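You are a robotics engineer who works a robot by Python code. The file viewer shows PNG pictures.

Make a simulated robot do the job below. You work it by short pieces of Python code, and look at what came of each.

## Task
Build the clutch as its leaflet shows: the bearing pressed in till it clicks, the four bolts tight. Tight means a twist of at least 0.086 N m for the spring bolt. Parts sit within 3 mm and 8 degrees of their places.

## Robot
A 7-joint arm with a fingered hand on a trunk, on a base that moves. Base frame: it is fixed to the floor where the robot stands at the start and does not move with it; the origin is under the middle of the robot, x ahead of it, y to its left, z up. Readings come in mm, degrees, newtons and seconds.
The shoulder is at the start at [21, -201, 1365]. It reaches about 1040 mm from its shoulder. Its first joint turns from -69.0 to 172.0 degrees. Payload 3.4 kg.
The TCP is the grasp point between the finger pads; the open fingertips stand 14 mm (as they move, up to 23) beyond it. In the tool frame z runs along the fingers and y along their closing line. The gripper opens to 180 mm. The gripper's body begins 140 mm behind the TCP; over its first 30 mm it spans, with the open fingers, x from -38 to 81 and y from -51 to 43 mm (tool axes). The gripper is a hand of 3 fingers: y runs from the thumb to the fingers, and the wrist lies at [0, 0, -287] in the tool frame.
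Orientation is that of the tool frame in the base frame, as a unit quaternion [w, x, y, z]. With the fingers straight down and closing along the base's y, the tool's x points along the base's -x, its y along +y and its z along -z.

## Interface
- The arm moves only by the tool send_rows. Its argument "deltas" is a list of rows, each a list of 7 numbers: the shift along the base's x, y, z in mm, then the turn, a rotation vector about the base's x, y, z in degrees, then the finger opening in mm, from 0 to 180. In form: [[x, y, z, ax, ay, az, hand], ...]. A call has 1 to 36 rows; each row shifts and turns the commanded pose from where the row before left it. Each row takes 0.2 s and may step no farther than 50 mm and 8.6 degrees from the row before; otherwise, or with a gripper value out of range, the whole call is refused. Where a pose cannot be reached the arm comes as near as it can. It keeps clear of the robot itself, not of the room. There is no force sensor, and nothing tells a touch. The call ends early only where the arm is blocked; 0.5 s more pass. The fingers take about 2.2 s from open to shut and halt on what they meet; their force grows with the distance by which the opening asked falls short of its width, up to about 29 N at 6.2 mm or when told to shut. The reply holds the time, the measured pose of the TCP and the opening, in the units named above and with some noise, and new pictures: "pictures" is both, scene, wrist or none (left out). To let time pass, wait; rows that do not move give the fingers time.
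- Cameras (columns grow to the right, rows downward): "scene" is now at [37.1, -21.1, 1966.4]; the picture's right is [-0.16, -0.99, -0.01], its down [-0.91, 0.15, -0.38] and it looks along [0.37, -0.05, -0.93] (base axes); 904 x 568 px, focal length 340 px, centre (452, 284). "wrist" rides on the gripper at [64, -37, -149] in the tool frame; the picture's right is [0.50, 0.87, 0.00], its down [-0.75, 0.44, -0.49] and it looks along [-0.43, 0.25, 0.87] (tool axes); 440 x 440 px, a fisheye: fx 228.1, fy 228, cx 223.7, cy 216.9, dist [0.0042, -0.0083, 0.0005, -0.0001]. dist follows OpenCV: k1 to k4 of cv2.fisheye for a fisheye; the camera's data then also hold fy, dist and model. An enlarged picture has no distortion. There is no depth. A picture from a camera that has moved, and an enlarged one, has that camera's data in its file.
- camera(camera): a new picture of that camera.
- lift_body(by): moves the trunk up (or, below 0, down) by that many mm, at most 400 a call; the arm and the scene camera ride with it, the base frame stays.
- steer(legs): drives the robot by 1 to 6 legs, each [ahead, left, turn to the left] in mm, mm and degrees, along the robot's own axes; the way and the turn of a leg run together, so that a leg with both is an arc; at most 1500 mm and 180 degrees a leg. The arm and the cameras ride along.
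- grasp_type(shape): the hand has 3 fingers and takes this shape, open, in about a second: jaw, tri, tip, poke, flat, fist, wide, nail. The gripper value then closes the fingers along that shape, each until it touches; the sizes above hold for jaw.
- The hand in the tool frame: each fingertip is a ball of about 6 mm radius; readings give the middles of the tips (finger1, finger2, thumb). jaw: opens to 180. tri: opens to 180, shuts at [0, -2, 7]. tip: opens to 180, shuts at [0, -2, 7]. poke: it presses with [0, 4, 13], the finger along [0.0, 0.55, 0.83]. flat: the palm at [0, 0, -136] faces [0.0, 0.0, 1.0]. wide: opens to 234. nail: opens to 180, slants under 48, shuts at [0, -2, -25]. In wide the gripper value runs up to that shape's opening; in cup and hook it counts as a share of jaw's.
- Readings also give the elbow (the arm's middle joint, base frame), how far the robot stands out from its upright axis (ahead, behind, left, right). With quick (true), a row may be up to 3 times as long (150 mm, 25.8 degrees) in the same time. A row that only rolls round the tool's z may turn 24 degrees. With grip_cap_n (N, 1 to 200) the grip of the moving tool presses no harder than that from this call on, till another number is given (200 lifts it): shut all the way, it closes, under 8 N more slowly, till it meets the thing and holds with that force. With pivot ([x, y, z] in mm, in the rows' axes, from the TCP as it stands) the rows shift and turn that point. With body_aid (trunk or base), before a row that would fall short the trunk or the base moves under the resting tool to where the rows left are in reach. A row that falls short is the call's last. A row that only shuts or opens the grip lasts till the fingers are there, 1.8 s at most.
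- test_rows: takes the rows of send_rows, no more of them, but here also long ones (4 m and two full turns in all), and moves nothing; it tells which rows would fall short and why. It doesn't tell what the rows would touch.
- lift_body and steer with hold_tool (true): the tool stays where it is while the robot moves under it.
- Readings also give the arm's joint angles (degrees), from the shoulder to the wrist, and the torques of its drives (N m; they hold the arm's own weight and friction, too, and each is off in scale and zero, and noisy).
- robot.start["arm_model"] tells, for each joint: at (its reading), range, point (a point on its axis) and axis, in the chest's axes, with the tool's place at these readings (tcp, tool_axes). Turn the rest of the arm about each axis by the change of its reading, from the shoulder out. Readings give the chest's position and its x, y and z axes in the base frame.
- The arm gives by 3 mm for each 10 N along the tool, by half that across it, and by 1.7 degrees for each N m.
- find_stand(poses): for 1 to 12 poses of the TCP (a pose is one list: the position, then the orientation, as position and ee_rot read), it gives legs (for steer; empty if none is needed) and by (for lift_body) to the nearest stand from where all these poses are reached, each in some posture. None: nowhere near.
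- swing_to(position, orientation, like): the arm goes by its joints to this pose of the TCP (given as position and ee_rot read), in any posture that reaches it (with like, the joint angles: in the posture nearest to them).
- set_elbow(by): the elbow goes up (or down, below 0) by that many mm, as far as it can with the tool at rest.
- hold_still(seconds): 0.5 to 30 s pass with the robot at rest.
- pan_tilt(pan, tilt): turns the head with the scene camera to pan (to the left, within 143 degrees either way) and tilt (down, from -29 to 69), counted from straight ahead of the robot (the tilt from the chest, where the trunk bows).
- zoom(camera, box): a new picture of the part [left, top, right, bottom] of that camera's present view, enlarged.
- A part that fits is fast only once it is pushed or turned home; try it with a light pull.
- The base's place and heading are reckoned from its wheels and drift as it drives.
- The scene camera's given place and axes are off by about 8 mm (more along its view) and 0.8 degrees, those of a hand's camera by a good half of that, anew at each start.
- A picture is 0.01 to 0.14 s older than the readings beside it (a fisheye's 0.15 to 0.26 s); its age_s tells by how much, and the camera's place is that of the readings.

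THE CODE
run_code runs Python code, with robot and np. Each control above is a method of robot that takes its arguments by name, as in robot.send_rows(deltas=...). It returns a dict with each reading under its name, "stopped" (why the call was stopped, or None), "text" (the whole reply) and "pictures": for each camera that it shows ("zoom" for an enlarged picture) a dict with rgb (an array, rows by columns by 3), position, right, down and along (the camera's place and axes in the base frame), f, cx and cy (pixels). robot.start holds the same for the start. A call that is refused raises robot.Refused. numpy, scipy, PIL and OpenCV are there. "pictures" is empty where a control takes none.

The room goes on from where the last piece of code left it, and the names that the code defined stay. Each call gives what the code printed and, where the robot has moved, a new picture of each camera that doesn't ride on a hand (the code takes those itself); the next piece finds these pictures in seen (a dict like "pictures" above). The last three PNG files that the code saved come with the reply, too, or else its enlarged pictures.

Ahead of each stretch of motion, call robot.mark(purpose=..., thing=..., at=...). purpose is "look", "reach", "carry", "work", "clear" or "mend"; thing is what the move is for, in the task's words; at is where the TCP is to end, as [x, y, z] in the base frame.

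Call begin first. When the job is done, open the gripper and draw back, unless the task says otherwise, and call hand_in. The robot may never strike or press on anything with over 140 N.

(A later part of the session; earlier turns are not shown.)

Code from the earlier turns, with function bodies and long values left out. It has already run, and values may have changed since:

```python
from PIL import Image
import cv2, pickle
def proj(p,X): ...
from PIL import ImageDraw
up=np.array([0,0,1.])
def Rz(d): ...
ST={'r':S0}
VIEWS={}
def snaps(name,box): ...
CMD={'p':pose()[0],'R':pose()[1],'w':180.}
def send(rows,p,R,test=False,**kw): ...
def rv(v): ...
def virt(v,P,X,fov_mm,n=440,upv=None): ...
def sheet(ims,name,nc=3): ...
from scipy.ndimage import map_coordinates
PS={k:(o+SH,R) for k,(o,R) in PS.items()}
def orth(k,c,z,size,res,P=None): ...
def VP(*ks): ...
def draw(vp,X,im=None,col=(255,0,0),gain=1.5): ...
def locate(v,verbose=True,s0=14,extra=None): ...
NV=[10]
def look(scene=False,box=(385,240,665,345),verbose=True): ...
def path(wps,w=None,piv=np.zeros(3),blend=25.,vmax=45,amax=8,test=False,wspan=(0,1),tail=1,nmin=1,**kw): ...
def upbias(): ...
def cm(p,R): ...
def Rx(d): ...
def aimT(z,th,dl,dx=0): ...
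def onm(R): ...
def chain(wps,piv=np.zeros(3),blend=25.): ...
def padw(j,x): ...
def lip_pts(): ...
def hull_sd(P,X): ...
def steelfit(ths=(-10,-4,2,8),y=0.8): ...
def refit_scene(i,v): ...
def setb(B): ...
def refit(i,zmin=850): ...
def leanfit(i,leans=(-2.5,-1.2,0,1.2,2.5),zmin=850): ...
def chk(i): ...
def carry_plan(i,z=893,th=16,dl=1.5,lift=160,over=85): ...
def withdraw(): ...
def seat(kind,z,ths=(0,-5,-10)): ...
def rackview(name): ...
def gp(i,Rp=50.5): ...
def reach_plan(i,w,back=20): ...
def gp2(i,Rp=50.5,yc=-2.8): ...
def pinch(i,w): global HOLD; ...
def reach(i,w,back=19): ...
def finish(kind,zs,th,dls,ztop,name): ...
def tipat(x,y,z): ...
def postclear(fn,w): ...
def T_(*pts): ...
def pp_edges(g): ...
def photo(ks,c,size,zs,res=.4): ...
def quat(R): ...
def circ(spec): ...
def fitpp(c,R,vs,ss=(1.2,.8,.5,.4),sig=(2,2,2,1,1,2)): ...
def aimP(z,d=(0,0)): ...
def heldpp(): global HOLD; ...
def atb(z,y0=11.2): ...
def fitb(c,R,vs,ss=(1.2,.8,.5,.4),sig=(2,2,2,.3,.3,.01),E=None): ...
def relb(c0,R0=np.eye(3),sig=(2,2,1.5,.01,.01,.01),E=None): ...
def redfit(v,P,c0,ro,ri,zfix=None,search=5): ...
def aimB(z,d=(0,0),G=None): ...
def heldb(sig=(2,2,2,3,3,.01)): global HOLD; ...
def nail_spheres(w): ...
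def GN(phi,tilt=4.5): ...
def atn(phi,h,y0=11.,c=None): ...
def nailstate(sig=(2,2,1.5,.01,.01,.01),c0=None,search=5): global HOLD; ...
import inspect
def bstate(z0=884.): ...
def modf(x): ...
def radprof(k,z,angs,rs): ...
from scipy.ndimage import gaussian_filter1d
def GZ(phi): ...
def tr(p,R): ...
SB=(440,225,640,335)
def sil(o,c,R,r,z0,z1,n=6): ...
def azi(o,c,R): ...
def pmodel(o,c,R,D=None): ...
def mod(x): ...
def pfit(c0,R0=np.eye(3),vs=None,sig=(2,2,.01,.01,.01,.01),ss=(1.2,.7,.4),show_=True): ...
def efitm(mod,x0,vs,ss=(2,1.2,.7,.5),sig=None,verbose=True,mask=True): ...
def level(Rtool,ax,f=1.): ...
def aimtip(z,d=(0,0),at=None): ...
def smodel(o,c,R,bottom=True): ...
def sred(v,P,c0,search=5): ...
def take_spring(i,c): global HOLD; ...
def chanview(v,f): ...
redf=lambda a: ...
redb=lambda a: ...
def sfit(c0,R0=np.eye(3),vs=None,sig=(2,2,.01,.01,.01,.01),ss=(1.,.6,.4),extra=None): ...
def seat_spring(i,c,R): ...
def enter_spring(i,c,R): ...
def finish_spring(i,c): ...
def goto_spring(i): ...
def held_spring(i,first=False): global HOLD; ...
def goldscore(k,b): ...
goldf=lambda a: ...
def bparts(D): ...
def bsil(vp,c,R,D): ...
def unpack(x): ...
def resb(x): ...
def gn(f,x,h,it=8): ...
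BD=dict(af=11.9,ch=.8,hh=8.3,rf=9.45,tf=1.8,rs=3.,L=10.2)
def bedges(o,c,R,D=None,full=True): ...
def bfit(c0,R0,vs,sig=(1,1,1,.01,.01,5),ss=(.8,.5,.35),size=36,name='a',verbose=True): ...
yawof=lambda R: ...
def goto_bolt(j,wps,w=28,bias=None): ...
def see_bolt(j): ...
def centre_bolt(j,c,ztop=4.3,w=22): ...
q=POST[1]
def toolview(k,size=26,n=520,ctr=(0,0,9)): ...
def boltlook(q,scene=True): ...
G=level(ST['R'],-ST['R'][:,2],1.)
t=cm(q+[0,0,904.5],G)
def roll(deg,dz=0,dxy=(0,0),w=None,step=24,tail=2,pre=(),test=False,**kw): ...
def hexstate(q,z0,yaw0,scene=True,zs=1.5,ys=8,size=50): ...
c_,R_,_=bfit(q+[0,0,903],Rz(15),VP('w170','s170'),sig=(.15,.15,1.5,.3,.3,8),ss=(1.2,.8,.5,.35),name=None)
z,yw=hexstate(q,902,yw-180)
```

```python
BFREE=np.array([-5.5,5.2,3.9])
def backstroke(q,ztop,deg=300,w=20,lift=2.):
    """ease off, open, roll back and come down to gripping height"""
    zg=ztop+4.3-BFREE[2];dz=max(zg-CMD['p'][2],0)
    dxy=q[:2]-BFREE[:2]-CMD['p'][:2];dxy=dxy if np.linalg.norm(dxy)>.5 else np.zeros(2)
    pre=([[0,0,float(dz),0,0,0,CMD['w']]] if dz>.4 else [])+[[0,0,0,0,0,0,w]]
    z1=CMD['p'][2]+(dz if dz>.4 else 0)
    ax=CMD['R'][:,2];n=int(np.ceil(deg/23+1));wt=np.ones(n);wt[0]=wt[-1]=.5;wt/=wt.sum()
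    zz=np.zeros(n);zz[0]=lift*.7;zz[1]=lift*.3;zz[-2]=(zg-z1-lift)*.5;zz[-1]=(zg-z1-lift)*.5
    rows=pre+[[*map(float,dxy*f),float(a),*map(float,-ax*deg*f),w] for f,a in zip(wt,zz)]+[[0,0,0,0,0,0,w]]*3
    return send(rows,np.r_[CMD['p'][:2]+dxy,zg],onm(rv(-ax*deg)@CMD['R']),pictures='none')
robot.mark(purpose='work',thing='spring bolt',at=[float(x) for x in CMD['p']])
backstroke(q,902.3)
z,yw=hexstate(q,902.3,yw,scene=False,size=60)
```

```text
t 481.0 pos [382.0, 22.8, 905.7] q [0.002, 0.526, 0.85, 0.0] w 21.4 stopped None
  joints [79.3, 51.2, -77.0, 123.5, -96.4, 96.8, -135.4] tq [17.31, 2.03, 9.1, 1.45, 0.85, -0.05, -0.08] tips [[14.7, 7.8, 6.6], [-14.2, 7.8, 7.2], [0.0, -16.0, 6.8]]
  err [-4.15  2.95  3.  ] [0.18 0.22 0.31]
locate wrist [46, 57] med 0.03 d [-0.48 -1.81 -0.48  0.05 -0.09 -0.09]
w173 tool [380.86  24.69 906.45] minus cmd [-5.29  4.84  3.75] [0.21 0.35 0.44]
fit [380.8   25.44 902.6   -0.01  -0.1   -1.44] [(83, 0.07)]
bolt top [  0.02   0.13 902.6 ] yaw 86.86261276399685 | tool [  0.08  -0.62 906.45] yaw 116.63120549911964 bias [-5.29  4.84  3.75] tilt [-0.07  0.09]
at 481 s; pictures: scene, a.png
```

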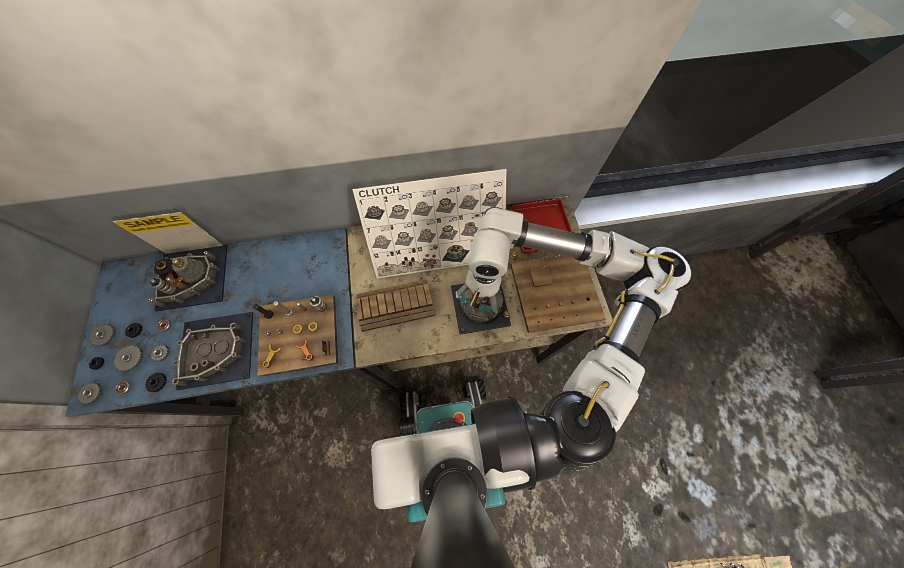

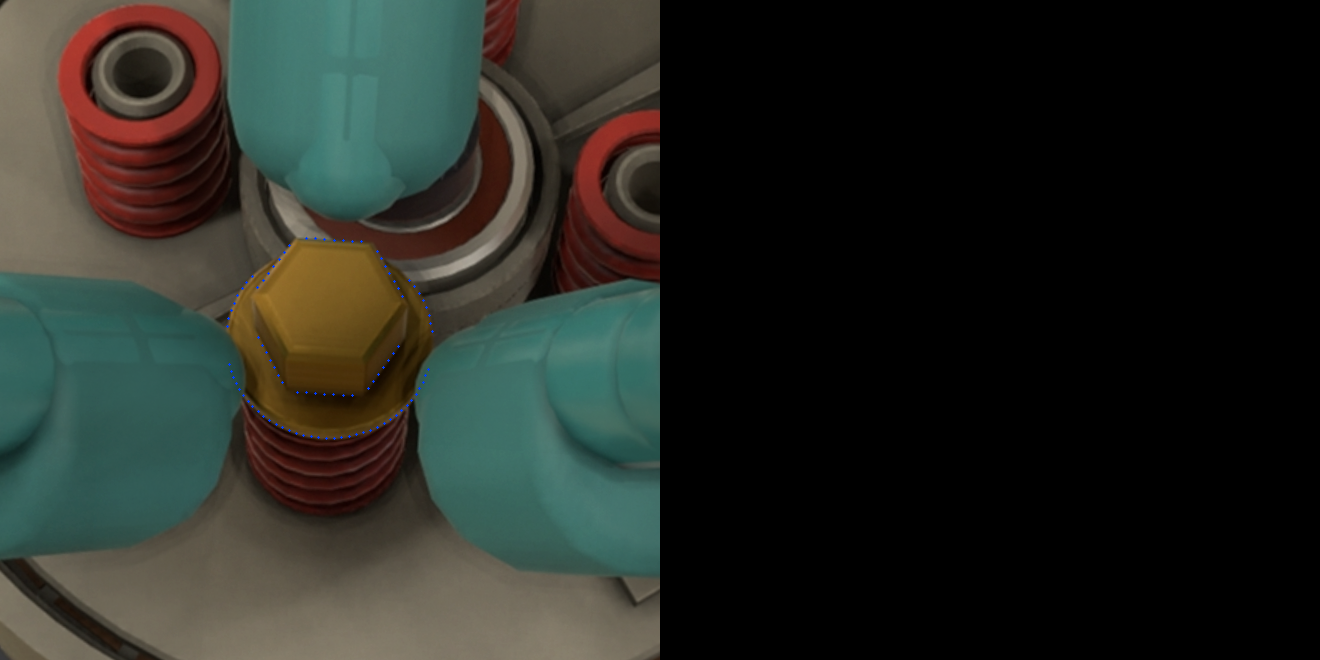

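```python
def stroke(q,z,yw,deg=300,dz=-1.3,cap=7.5,scene=False):
    r=roll(deg,dz=dz,w=0,step=23,tail=2,pre=[[0,0,0,0,0,0,0]],grip_cap_n=cap,pictures='none')
    z2,yw2=hexstate(q,z-.8*deg/300,yw-deg,scene=scene)
    lag=(yw2-(yw-deg)+180)%360-180;print('lag',round(lag,1),'j7',r['joint angles'][6],r['joint torques'][6]);return z2,yw2,lag
z1,yw,lag=stroke(q,z,yw)
assert abs(lag)<8
backstroke(q,z-.9)
z,yw=hexstate(q,z-.9,yw,scene=False,size=60)
```

```text
t 485.8 pos [382.2, 22.1, 904.9] q [0.001, 0.035, 0.999, -0.004] w 12.1 stopped None
  joints [70.1, 49.1, -65.6, 123.6, -99.6, 103.9, 164.3] tq [16.24, 4.34, 7.86, 1.71, 0.47, 0.56, 0.01] tips [[8.8, 5.3, 7.1], [-9.4, 4.8, 7.6], [-0.4, -10.2, 6.0]]
  err [-3.95  2.25  3.5 ] [-0.16  0.32 -0.21]
locate wrist [50, 83] med 0.06 d [-1.18  0.29 -0.7   0.12  0.31 -0.47]
w174 tool [381.04  25.19 905.93] minus cmd [-5.11  5.34  4.53] [-0.09  0.35  0.51]
fit [380.82  25.26 901.73   0.01  -0.     2.57] [(33, 0.13)]
bolt top [  0.04  -0.05 901.73] yaw 149.43250882932446 | tool [  0.26  -0.12 905.93] yaw 176.70745288802172 bias [-5.11  5.34  4.53] tilt [-0.07  0.39]
lag 2.6 j7 164.3 0.01
t 490.6 pos [382.4, 21.6, 904.8] q [0.002, 0.526, 0.851, -0.002] w 20.5 stopped None
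  joints [79.6, 51.0, -77.3, 123.4, -96.3, 96.8, -135.4] tq [17.14, 2.45, 9.56, 1.29, 0.96, -0.18, -0.1] tips [[12.7, 8.0, 7.6], [-14.3, 7.6, 6.8], [-0.4, -15.9, 7.0]]
  err [-3.75  1.75  2.7 ] [-0.01  0.35  0.36]
locate wrist [45, 57] med 0.03 d [-0.03 -0.47  0.15 -0.01 -0.12 -0.22]
w175 tool [381.22  24.92 905.69] minus cmd [-4.93  5.07  3.59] [-0.11  0.44  0.62]
fit [380.8   25.44 901.71  -0.07  -0.04  -0.75] [(82, 0.08)]
bolt top [  0.02   0.13 901.71] yaw 148.68173051673693 | tool [  0.44  -0.39 905.69] yaw 116.81526697544027 bias [-4.93  5.07  3.59] tilt [0.02 0.41]
at 491 s; pictures: scene, a.png
```

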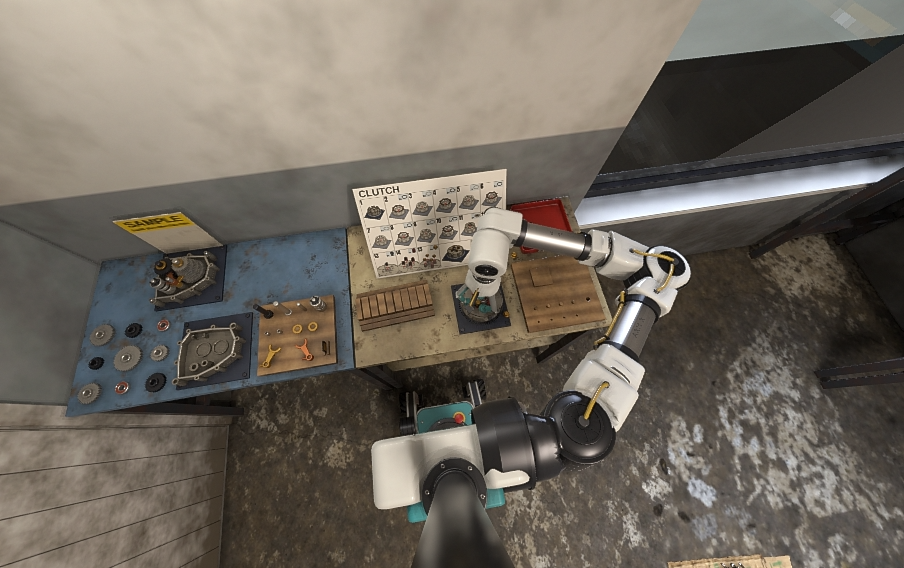

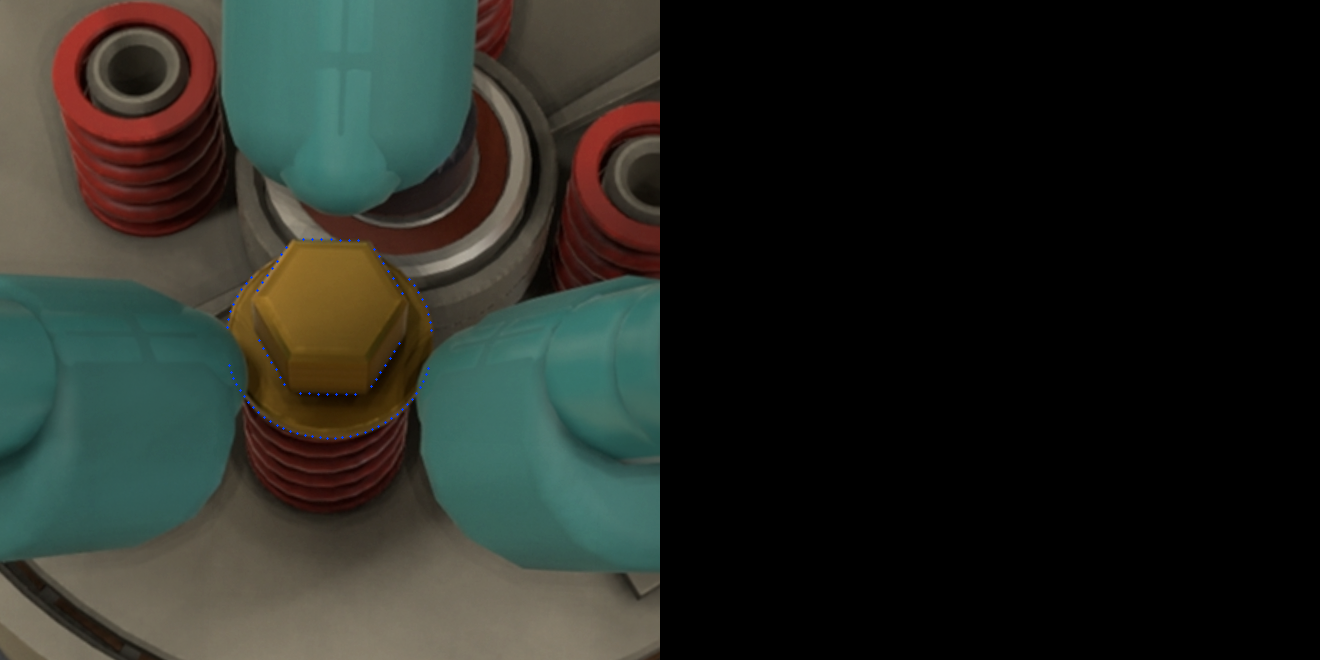

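```python
import io,contextlib
def quiet(f,*a,**k):
    s=io.StringIO()
    try:
        with contextlib.redirect_stdout(s): r=f(*a,**k)
    except BaseException:
        print(s.getvalue());raise
    print('\n'.join(l for l in s.getvalue().split('\n') if l.startswith(('bolt top','lag'))));return r
LOG={1:[903.3,902.6,901.7]}
for n in range(3):
    z1,yw,lag=quiet(stroke,q,z,yw)
    assert abs(lag)<8
    quiet(backstroke,q,z-.85)
    z,yw=quiet(hexstate,q,z-.85,yw,scene=False,size=60);LOG[1].append(z)
print(LOG,ST['r']['joint angles'])
```

```text
bolt top [  0.01  -0.05 900.63] yaw -149.5173786509623 | tool [  0.06  -0.31 905.19] yaw 177.68318410804918 bias [-5.31  5.15  4.39] tilt [-0.09  0.53]
lag 1.8 j7 163.7 0.03

bolt top [  0.02   0.13 900.74] yaw -150.58789581194407 | tool [  0.86  -0.81 905.  ] yaw 116.59521749344812 bias [-4.51  4.65  3.75] tilt [-0.06  0.1 ]
bolt top [  0.01   0.05 901.03] yaw -93.29260365211367 | tool [  0.35   0.14 904.41] yaw 177.40367836592688 bias [-5.02  5.6   4.45] tilt [-0.11  0.33]
lag -2.7 j7 163.9 0.0

bolt top [  0.03   0.12 899.93] yaw -90.7295203667208 | tool [  0.31  -0.75 903.74] yaw 116.66144429604718 bias [-5.06  4.72  3.46] tilt [0.01 0.1 ]
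bolt top [  0.04  -0.05 899.26] yaw -29.53938426027236 | tool [  0.22  -0.12 903.43] yaw 177.40635954787754 bias [-5.15  5.34  4.45] tilt [-0.03  0.59]
lag 1.2 j7 163.7 0.01

bolt top [  0.03   0.12 899.09] yaw -30.37339562950873 | tool [  0.42  -0.2  902.97] yaw 116.63129349720468 bias [-4.95  5.26  3.5 ] tilt [0.12 0.4 ]
{1: [903.3, 902.6, 901.7, np.float64(900.736421210875), np.float64(899.9255887935992), np.float64(899.0921964766774)], '_t': {'position': array([ 320. ,   63.5, 1051. ]), 'right': array([ 0.55,  0.83, -0.01]), 'down': array([ 0.73, -0.48,  0.5 ]), 'along': array([ 0.41, -0.28, -0.87]), 'f': 657.7, 'cx': -254.1, 'cy': -280.4, 'age_s': 0.23, 'rgb': array([[[210, 199, 180],
        [210, 198, 179],
        [210, 199, 178],
        ...,
        [ 91,  90,  91],
        [ 92,  92,  93],
        [ 91,  91,  92]],

       [[210, 200, 179],
        [211, 200, 180],
        [209, 198, 177],
        ...,
        [ 92,  92,  91],
        [ 90,  91,  91],
        [ 91,  92,  92]],

       [[210, 201, 180],
        [211, 201, 180],
        [211, 200, 179],
        ...,
        [ 91,  92,  91],
        [ 92,  92,  92],
        [ 91,  92,  92]],

       ...,

       [[185, 176, 157],
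        [185, 176, 157],
        [187, 178, 159],
        ...,
        [ 28,  53,  49],
        [ 28,  54,  49],
        [ 28,  54,  49]],

       [[186, 177, 159],
        [185, 177, 158],
        [188, 179, 160],
        ...,
        [ 29,  54,  49],
        [ 30,  55,  50],
        [ 27,  53,  48]],

       [[186, 176, 159],
        [186, 177, 159],
        [187, 178, 159],
        ...,
        [ 29,  55,  50],
        [ 28,  54,  48],
        [ 29,  54,  49]]], shape=(440, 440, 3), dtype=uint8), 'cam': 'wrist', 'R_position': None, 'R_ee_rot': None, 'R_fingertips': None, 'R_width': None, 'R_joint angles': None, 'R_chest position': None, 'R_chest axes': None, 'R_head pan, tilt': None, 'R_robot x, y, heading': None, 'R_clock': None}} [79.7, 50.9, -77.7, 123.3, -96.5, 96.7, -135.3]
at 518 s; pictures: scene, a.png
```

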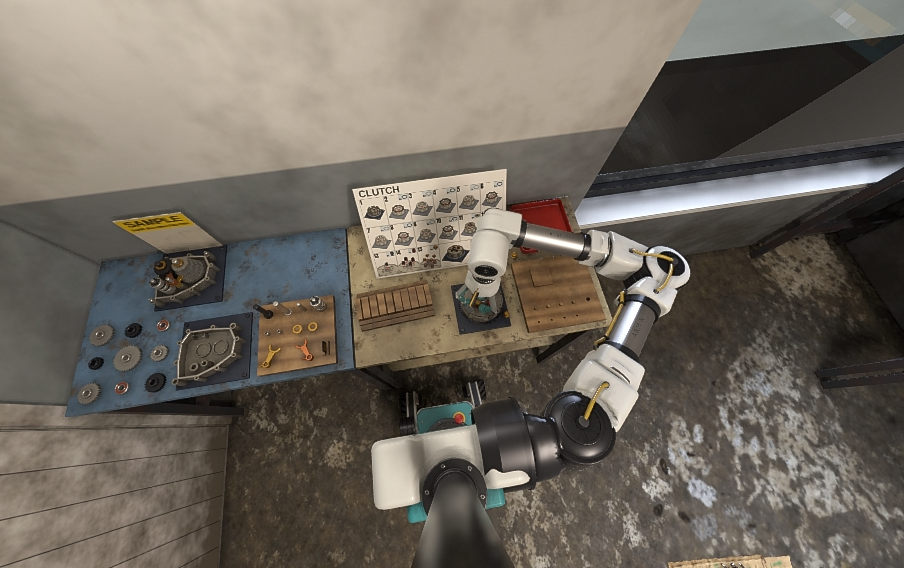

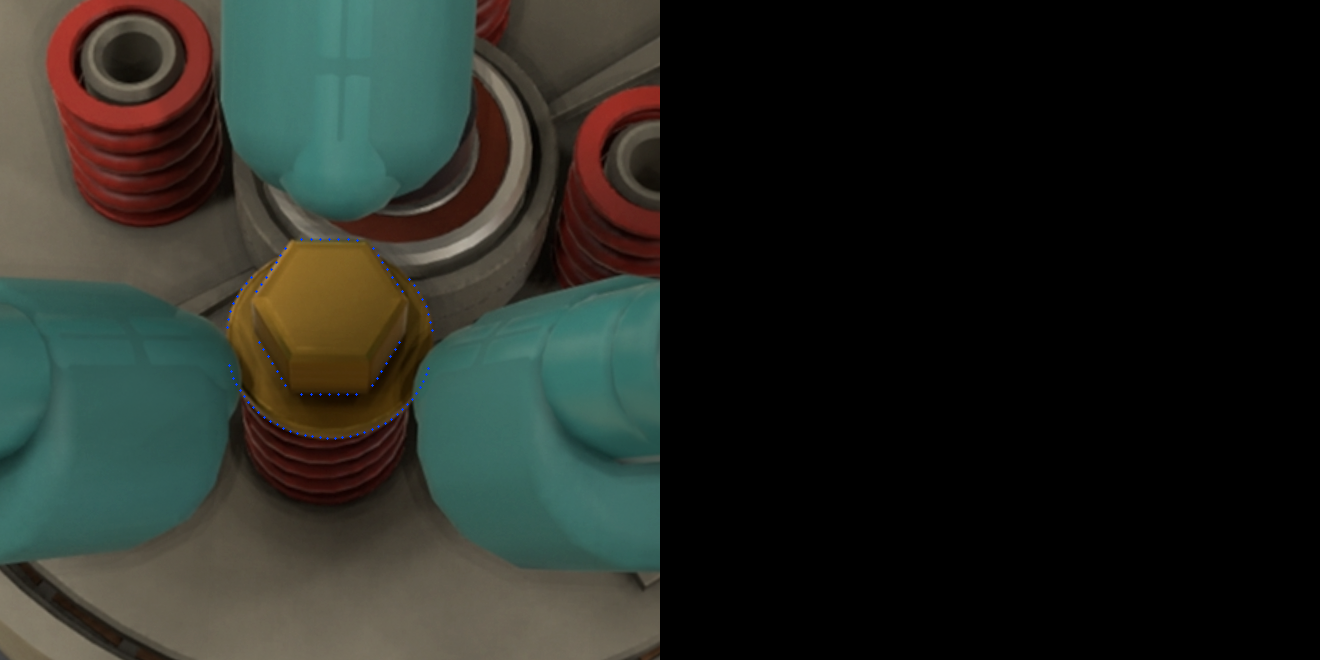

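```python
BLOG={1:LOG.pop(1)}
def tipang(r=None):
    T=np.array((r or ST['r'])['fingertips']);c=T[:,:2].mean(0);a=np.degrees(np.arctan2(T[:,1]-c[1],T[:,0]-c[0]))-[30,150,-90];return round(float(((a+180)%360-180).mean()),1)
def seg(q,z,yw,deg,first=False,cap=7.5,dz=None,step=23,scene=False,ys=15):
    r=roll(deg,dz=(-deg/360-(.4 if first else 0)) if dz is None else dz,w=0,step=step,tail=2,pre=[[0,0,0,0,0,0,0]] if first else [],grip_cap_n=cap,pictures='none')
    look(scene,box=SB);vs=VP(ST['k'],ST['ks']) if scene else VP(ST['k'])
    y2=hexyaw(vs[0],q+[0,0,z-deg/360],yw-deg)
    lag=(y2-(yw-deg)+180)%360-180
    print('lag',round(lag,1),'j7',r['joint angles'][6],'tq7',r['joint torques'][6],'tipang',tipang(r),'w',r['width'],'tool z',round(ST['p'][2],2),'zb',round(ST['p'][2]-CMD['p'][2],2))
    return z-(deg-lag)/360,y2,lag
def hexyaw(v,c,y0,lo=-12,hi=48):
    """yaw of the hex from edge strength along its top outline and foot"""
    vp=virt(*v,c-[0,0,5],26,390,up);a=vp['rgb'].astype(np.float32);g=cv2.GaussianBlur(np.log(a[...,0]+15),(0,0),1.5);gy,gx=np.gradient(g)
    gold=cv2.erode((a[...,0]>a[...,1]*.98).astype(np.uint8),np.ones((7,7)))>0;best=[];cam=azi(v[1][0],c,np.eye(3))
    ys=np.arange(y0+lo,y0+hi,1.)
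    for y in ys:
        s=0
        for k in range(6):
            an=np.radians(y+60*k);n=np.array([np.cos(an),np.sin(an),0]);t=np.array([-n[1],n[0],0]);u=np.linspace(-3.1,3.1,15)[:,None];f=np.cos(an-np.radians(cam))
            for af,zz in ([(5.95,-.8),(5.15,0)]+([(5.95,-7.6)] if f>.2 else [])):
                sb=0
                for o in (-.3,-.15,0,.15,.3):
                    U=proj(vp,c+n*(af+o)+u*t+[0,0,zz]);d=U[-1]-U[0];d/=np.linalg.norm(d);m=map_coordinates(gold.astype(np.float32),U.T[::-1],order=0)
                    sb=max(sb,abs(((map_coordinates(gx,U.T[::-1],order=1)*-d[1]+map_coordinates(gy,U.T[::-1],order=1)*d[0])*m).sum()))
                s+=sb
        best.append(s)
    y=ys[int(np.argmax(gaussian_filter1d(best,1.2,mode='wrap')))]
    X=bparts(BD)[0]@Rz(y).T+c;HIM.append(draw(vp,X,gain=1.5,col=(0,60,255)));sheet(HIM[-4:],'a',4);return y
HIM=[]
for k,y0,zz in (('w171',-91.7,903),('w172',88.3,902.6),('w174',148.7,901.7),(ST['k'],yw,899.1)): print(k,y0,hexyaw(VP(k)[0],q+[0,0,zz],y0))
```

```text
w171 -91.7 -87.7
w172 88.3 95.3
w174 148.7 157.7
w181 -30.37339562950873 -31.373395629508735
at 518 s; pictures: a.png
```

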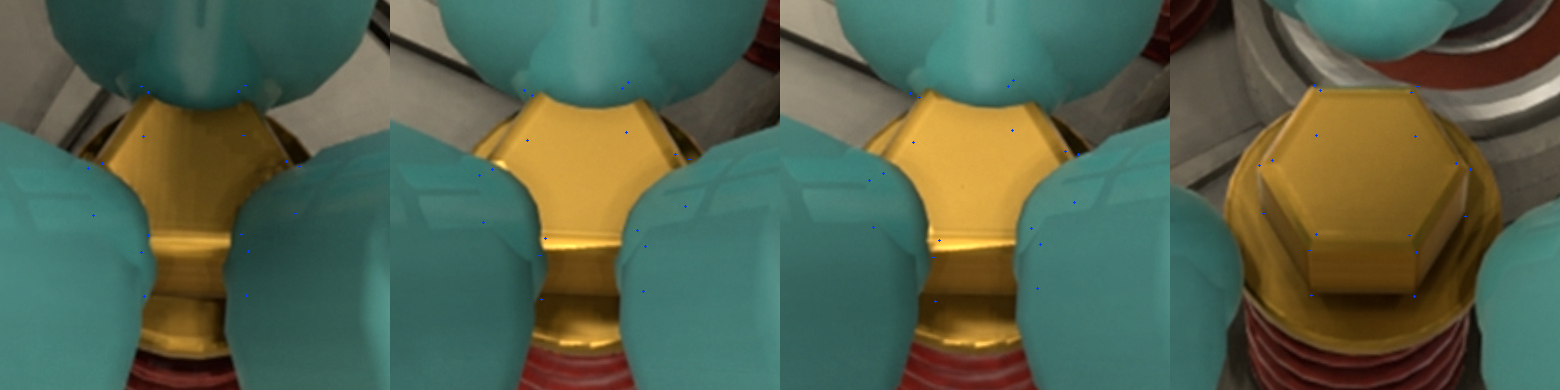

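```python
src=inspect.getsource(hexyaw).replace("([(5.95,-.8),(5.15,0)]+([(5.95,-7.6)] if f>.2 else []))","([(5.95,-7.6)] if f>.2 else [(5.9,-.8)])").replace("(-.3,-.15,0,.15,.3)","(-.45,-.3,-.15,0,.15,.3)")
exec(src)
for k,y0,zz in (('w171',-91.7,903),('w172',88.3,902.6),('w174',148.7,901.7),(ST['k'],yw,899.1)): print(k,y0,hexyaw(VP(k)[0],q+[0,0,zz],y0))
for n in range(3):
    z,yw2,lag=quiet(seg,q,z,yw,100,first=(n==0))
    if abs(lag)>9 or ST['r']['joint torques'][6]>.09: yw=yw2;break
    yw=yw-100
print(n,z,yw)
```

```text
w171 -91.7 -91.7
w172 88.3 88.3
w174 148.7 151.7
w181 -30.37339562950873 -31.373395629508735
lag 3.0 j7 -36.0 tq7 0.02 tipang -1.3 w 11.9 tool z 902.99 zb 4.19
lag -1.0 j7 64.6 tq7 0.01 tipang 2.0 w 12.1 tool z 902.67 zb 4.15
lag 4.0 j7 163.8 tq7 0.03 tipang -0.6 w 12.0 tool z 902.46 zb 4.22
2 898.2755298100108 -330.37339562950876
at 525 s; pictures: scene, a.png
```

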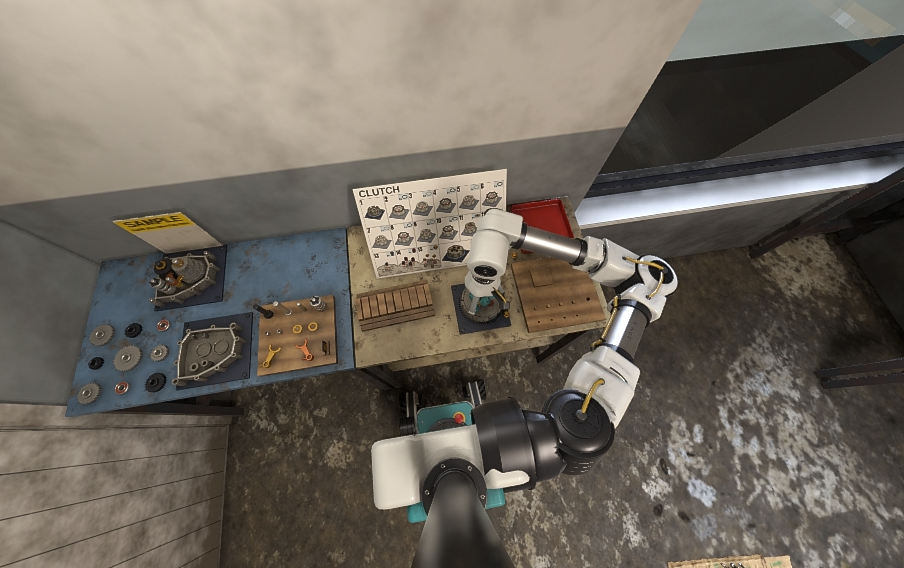

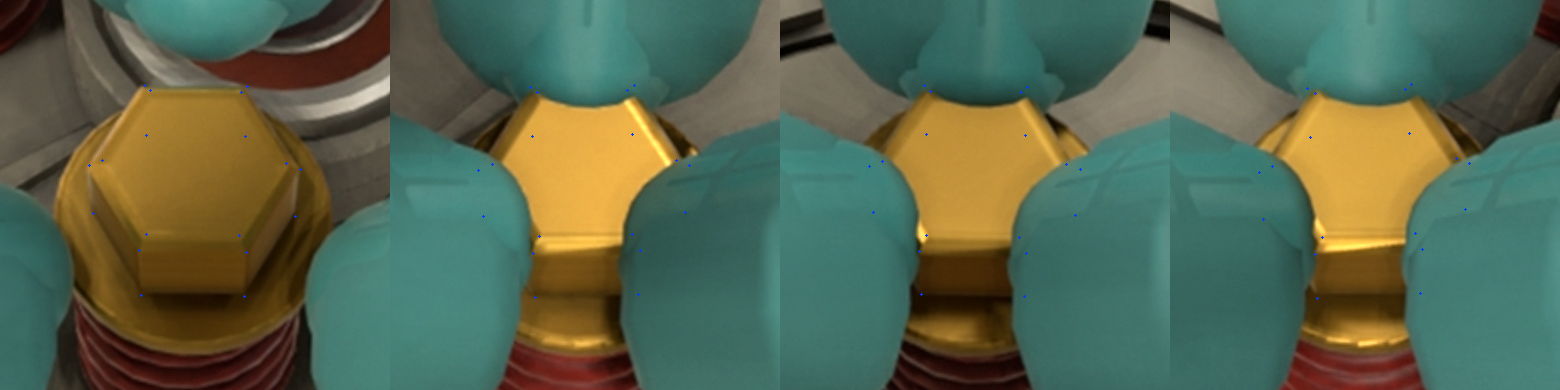

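```python
quiet(backstroke,q,898.25)
z,yw=quiet(hexstate,q,898.25,yw,scene=False,size=60);BLOG[1].append(z);HIM.clear()
for n in range(4):
    z,yw2,lag=quiet(seg,q,z,yw,75,first=(n==0))
    if abs(lag)>9 or ST['r']['joint torques'][6]>.09: yw=yw2;break
    yw=yw-75
print(n,z,yw)
```

```text
bolt top [  0.03   0.11 898.29] yaw 30.359320674375372 | tool [  0.42  -0.93 902.  ] yaw 116.65114524143101 bias [-4.95  4.53  3.35] tilt [0.11 0.39]
lag 21.0 j7 -60.2 tq7 0.04 tipang -2.8 w 9.5 tool z 902.31 zb 4.27
0 898.1417371815528 -23.64067932562463
at 532 s; pictures: scene, a.png
```

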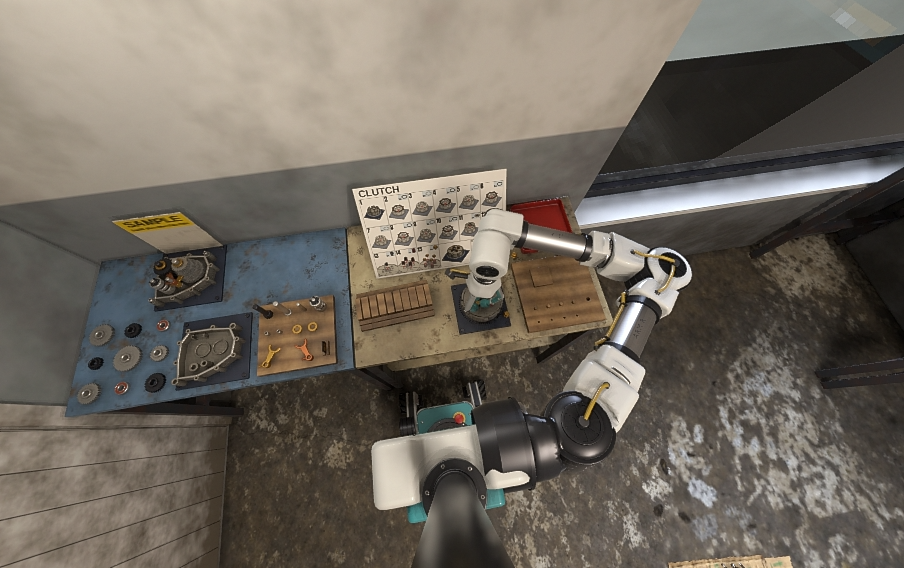

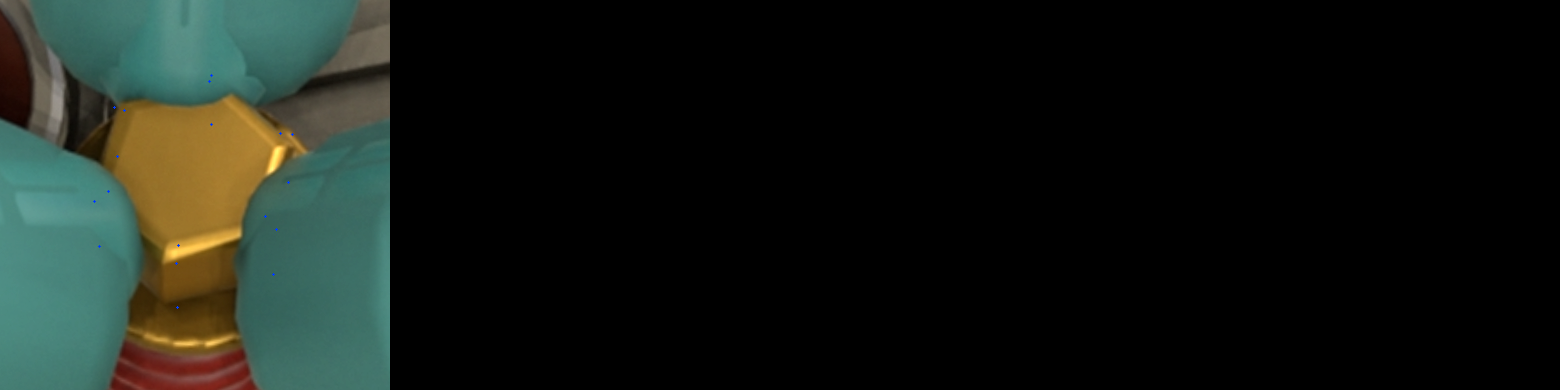

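```python
def tq7(n=4,**kw):
    T=[]
    for i in range(n):
        r=robot.send_rows(deltas=[[0,0,0,0,0,0,CMD['w']]],pictures='none',**kw);ST['r']=r;T.append(r['joint torques'][6])
    print('tq7',T,'mean',round(float(np.mean(T)),3),'w',r['width'],r['fingertips'],'tipang',tipang(r),'t',r['clock']);return np.mean(T)
def hexpic(q,z=898.2,tag=''):
    look(False,verbose=False);v=VP(ST['k'])[0];im,G=orth(ST['k'],q,z-.4,26,26/390)
    im=Image.fromarray(np.clip(im*1.5,0,255).astype(np.uint8));d=ImageDraw.Draw(im);d.text((4,4),ST['k']+' '+tag+' hand %.1f'%yawof(ST['R']),fill=(255,255,255))
    for a in range(0,360,10):
        u=np.array([-np.sin(np.radians(a)),-np.cos(np.radians(a))]);d.line([tuple(194.5+u*15*7.2),tuple(194.5+u*15*(8.2 if a%60==0 else 7.6))],fill=(255,0,0) if a%60==0 else (255,255,255))
    HIM.append(im);sheet(HIM[-4:],'a',4);print('tool',ST['p']-q,'zb',ST['p'][2]-CMD['p'][2])
HIM.clear();tq7(3);hexpic(q,tag='7.5N')
tq7(4,grip_cap_n=200);hexpic(q,tag='full')
```

```text
tq7 [0.01, 0.01, 0.02] mean 0.013 w 10.0 [[9.8, 5.6, 6.9], [-7.3, 6.7, 6.0], [0.1, -10.2, 7.1]] tipang -3.9 t 532.7
tool [ -0.42  -0.41 902.17] zb 4.12840854410706
tq7 [0.03, 0.03, 0.01, 0.02] mean 0.022 w 11.1 [[8.8, 5.6, 5.9], [-7.2, 6.1, 6.4], [0.6, -9.5, 5.9]] tipang -1.2 t 534.3
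tool [ -0.77  -0.3  902.02] zb 3.9738995042483793
at 534 s; pictures: scene, a.png
```

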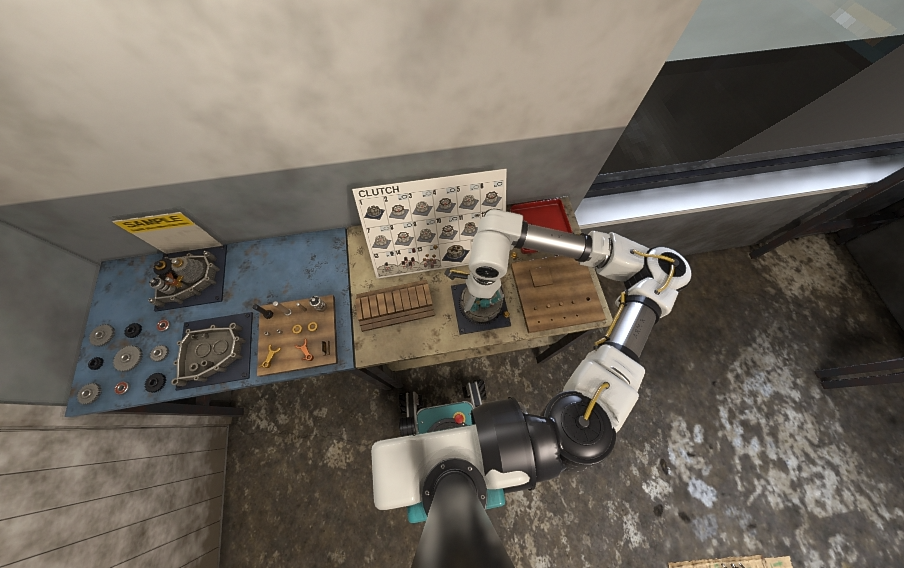

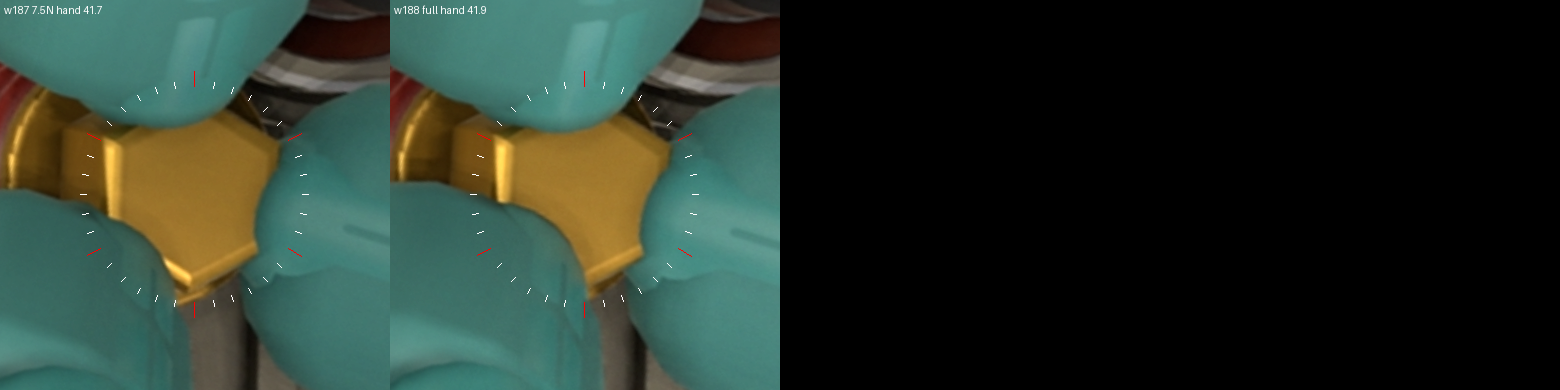

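```python
r=roll(25,w=0,step=9,tail=0,pictures='none');tq7(3);hexpic(q,tag='+25')
```

```text
t 535.8 pos [380.7, 22.7, 901.8] q [0.002, 0.989, 0.146, 0.004] w 11.5 stopped None
  joints [78.4, 51.0, -76.2, 123.9, -97.2, 97.2, -35.5] tq [17.03, 2.41, 8.89, 0.3, -0.28, -0.22, 0.14] tips [[8.8, 5.6, 5.9], [-7.2, 6.1, 6.4], [0.6, -9.5, 5.9]]
  err [-5.45  2.85  3.76] [ 0.14 -0.07  0.6 ]
tq7 [0.09, 0.08, 0.11] mean 0.093 w 11.5 [[8.8, 5.6, 5.9], [-7.2, 6.1, 6.4], [0.6, -9.5, 5.9]] tipang -1.2 t 536.9
tool [ -0.89   0.18 901.9 ] zb 3.85353212021289
at 537 s; pictures: scene, a.png
```

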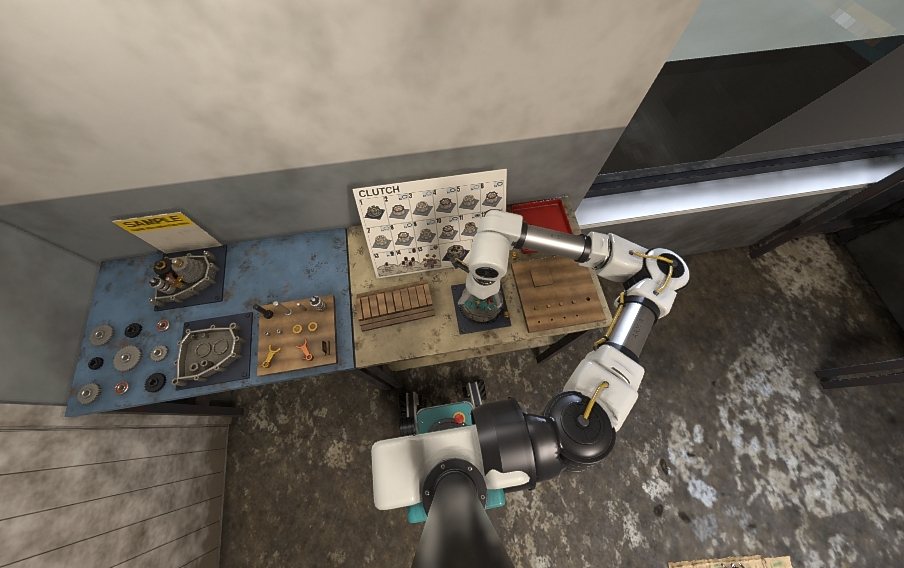

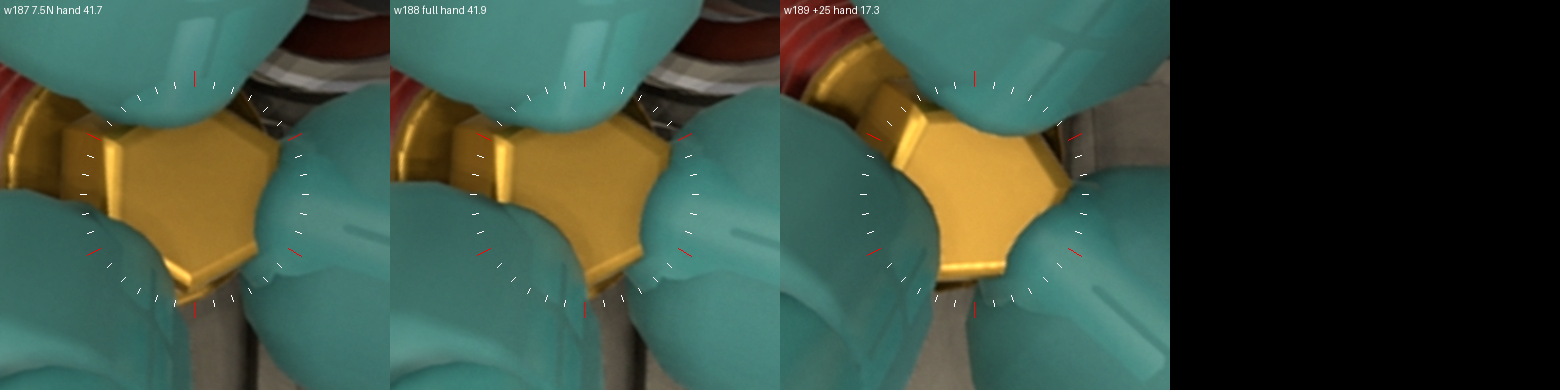

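```python
r=roll(20,w=0,step=8,tail=0,pictures='none');tq7(3);hexpic(q,tag='+45')
```

```text
t 538.4 pos [380.5, 23.1, 901.8] q [0.003, 1.0, -0.028, 0.005] w 11.4 stopped None
  joints [77.5, 51.0, -75.1, 124.1, -97.6, 97.7, -15.3] tq [18.94, 3.68, 9.17, 0.45, -0.45, 0.53, 0.19] tips [[10.3, 5.0, 7.0], [-6.4, 6.3, 5.5], [0.6, -9.5, 5.9]]
  err [-5.65  3.25  3.76] [-0.06 -0.14  0.6 ]
tq7 [0.14, 0.14, 0.13] mean 0.137 w 11.0 [[10.5, 5.0, 5.5], [-6.4, 6.3, 5.5], [0.6, -9.5, 5.9]] tipang -4.9 t 539.5
tool [ -0.97   0.6  901.94] zb 3.8991615615974524
at 540 s; pictures: scene, a.png
```

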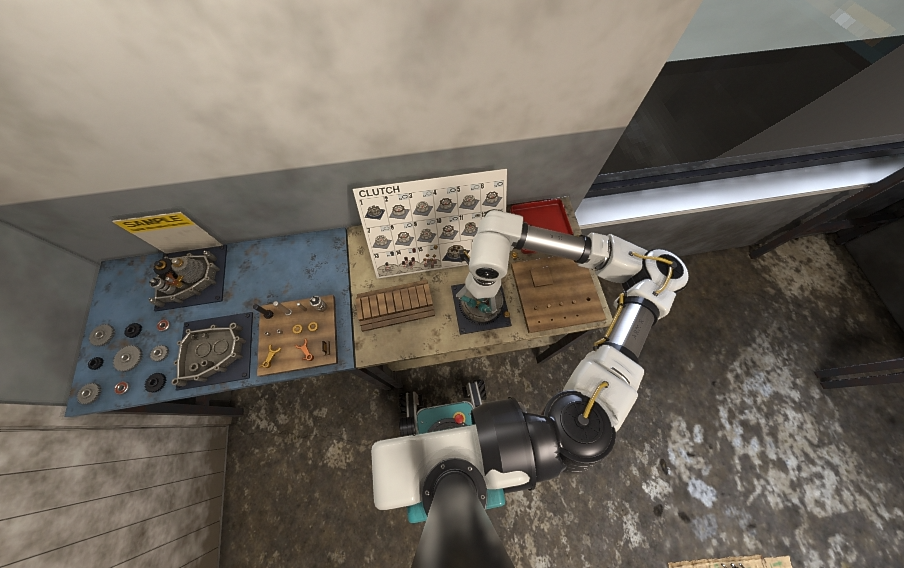

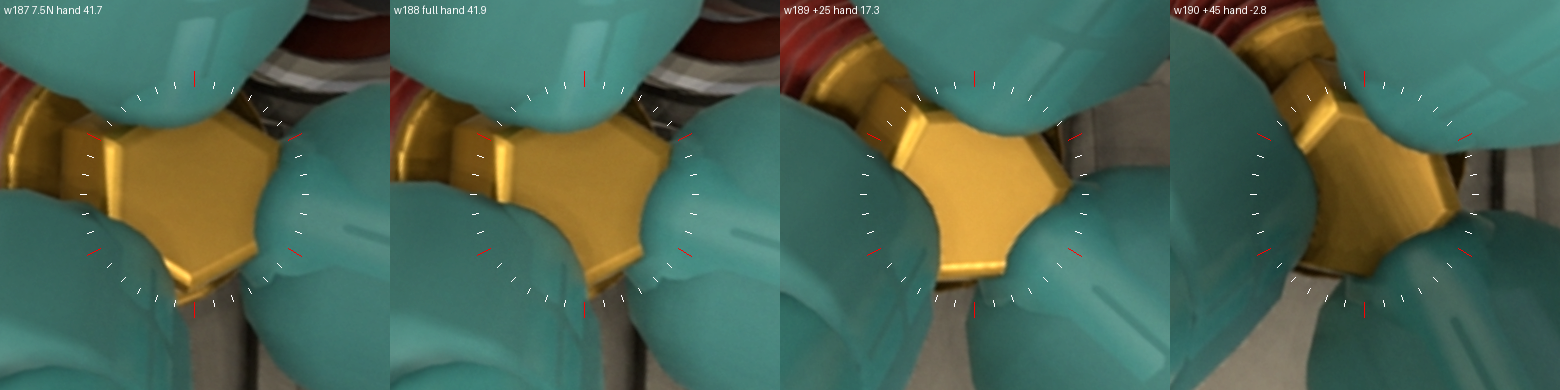

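```python
r=roll(18,w=0,step=8,tail=0,pictures='none');tq7(3);hexpic(q,tag='+63')
```

```text
t 541.0 pos [380.7, 25.8, 901.8] q [-0.002, 0.983, -0.184, 0.003] w 6.3 stopped None
  joints [77.4, 51.0, -75.2, 124.0, -97.5, 97.3, 2.4] tq [18.52, 6.95, 8.71, -0.42, -0.65, 3.21, 0.04] tips [[-28.2, 8.3, -8.9], [-7.0, -12.3, 1.3], [0.3, -7.0, 5.3]]
  err [-5.45  5.95  3.76] [0.46 0.04 0.6 ]
tq7 [0.02, 0.0, 0.02] mean 0.013 w 0.0 [[-29.2, -7.8, -9.9], [6.7, -25.9, -5.5], [0.1, 3.7, 0.8]] tipang 152.3 t 542.1
tool [  0.5   10.78 902.85] zb 4.812905137701705
at 542 s; pictures: scene, a.png
```

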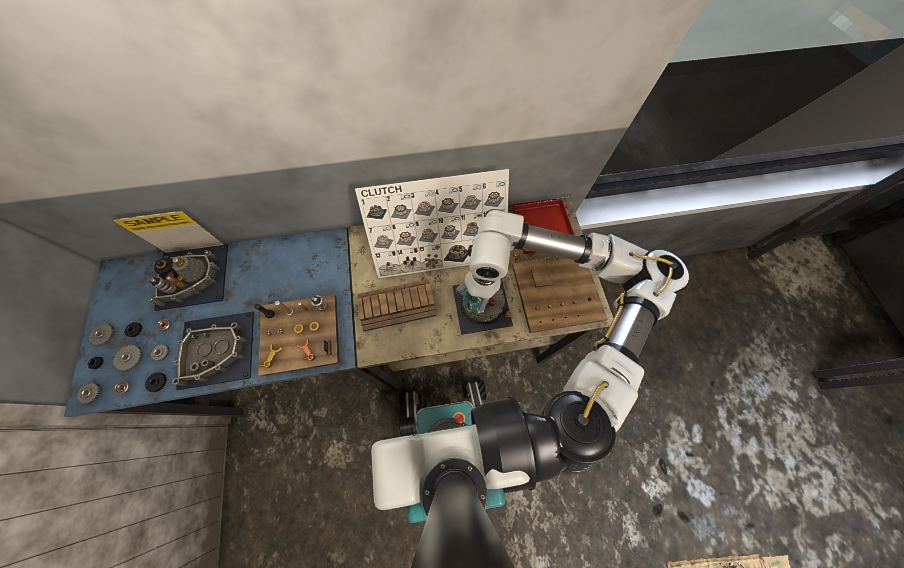

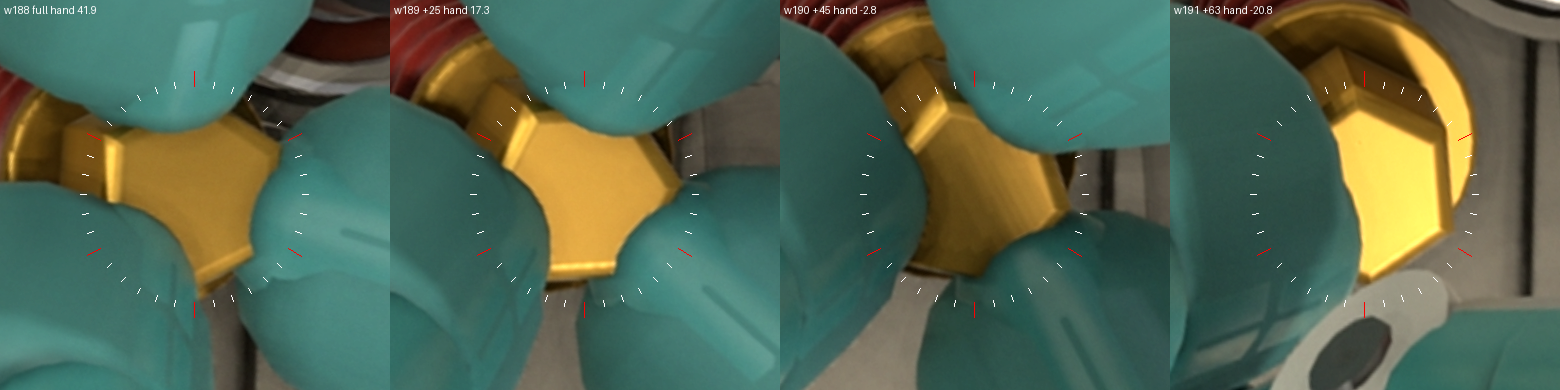

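```python
print(ST['r']['text'])
ks_='s%d'%NV[0];snaps(ks_,list(SB));PS[ks_]=locate(VIEWS[ks_],True,s0=30)
sheet([draw(virt(*v,q+[0,0,900],150,660,up),np.zeros((0,3)),gain=1.4) for v in VP(ST['k'],ks_)],'a',2)
```

```text
clock: 542.1
position: [382.3, 34.3, 903.2]
ee_rot: [-0.007, 0.983, -0.184, 0.005]
width: 0.0
shape: jaw
fingertips: [[-29.2, -7.8, -9.9], [6.7, -25.9, -5.5], [0.1, 3.7, 0.8]]
joint angles: [77.3, 51.2, -74.9, 124.0, -97.4, 96.5, 2.4]
joint torques: [16.91, 13.1, 5.55, -0.27, -1.01, 6.61, 0.02]
elbow: [292.9, -317.6, 1151.1]
joints allow a turn about the tool's z of: [170.0, -170.0]
trunk travel left (down, up): [-321.0, 221.0]
robot x, y, heading: [0.3, 162.6, -0.1]
stands out: [490.0, 264.0, 245.0, 554.0]
chest position: [19.9, 166.6, 1213.0]
chest axes: [[0.9983, 0.0024, -0.0585], [-0.0026, 1.0, -0.0026], [0.0585, 0.0027, 0.9983]]
head pan, tilt: [-9.0, 67.7]
locate scene [66, 26] med 0.04 d [-0.75 -0.3   0.54 -0.03  0.09 -0.04]
at 542 s; pictures: a.png
```

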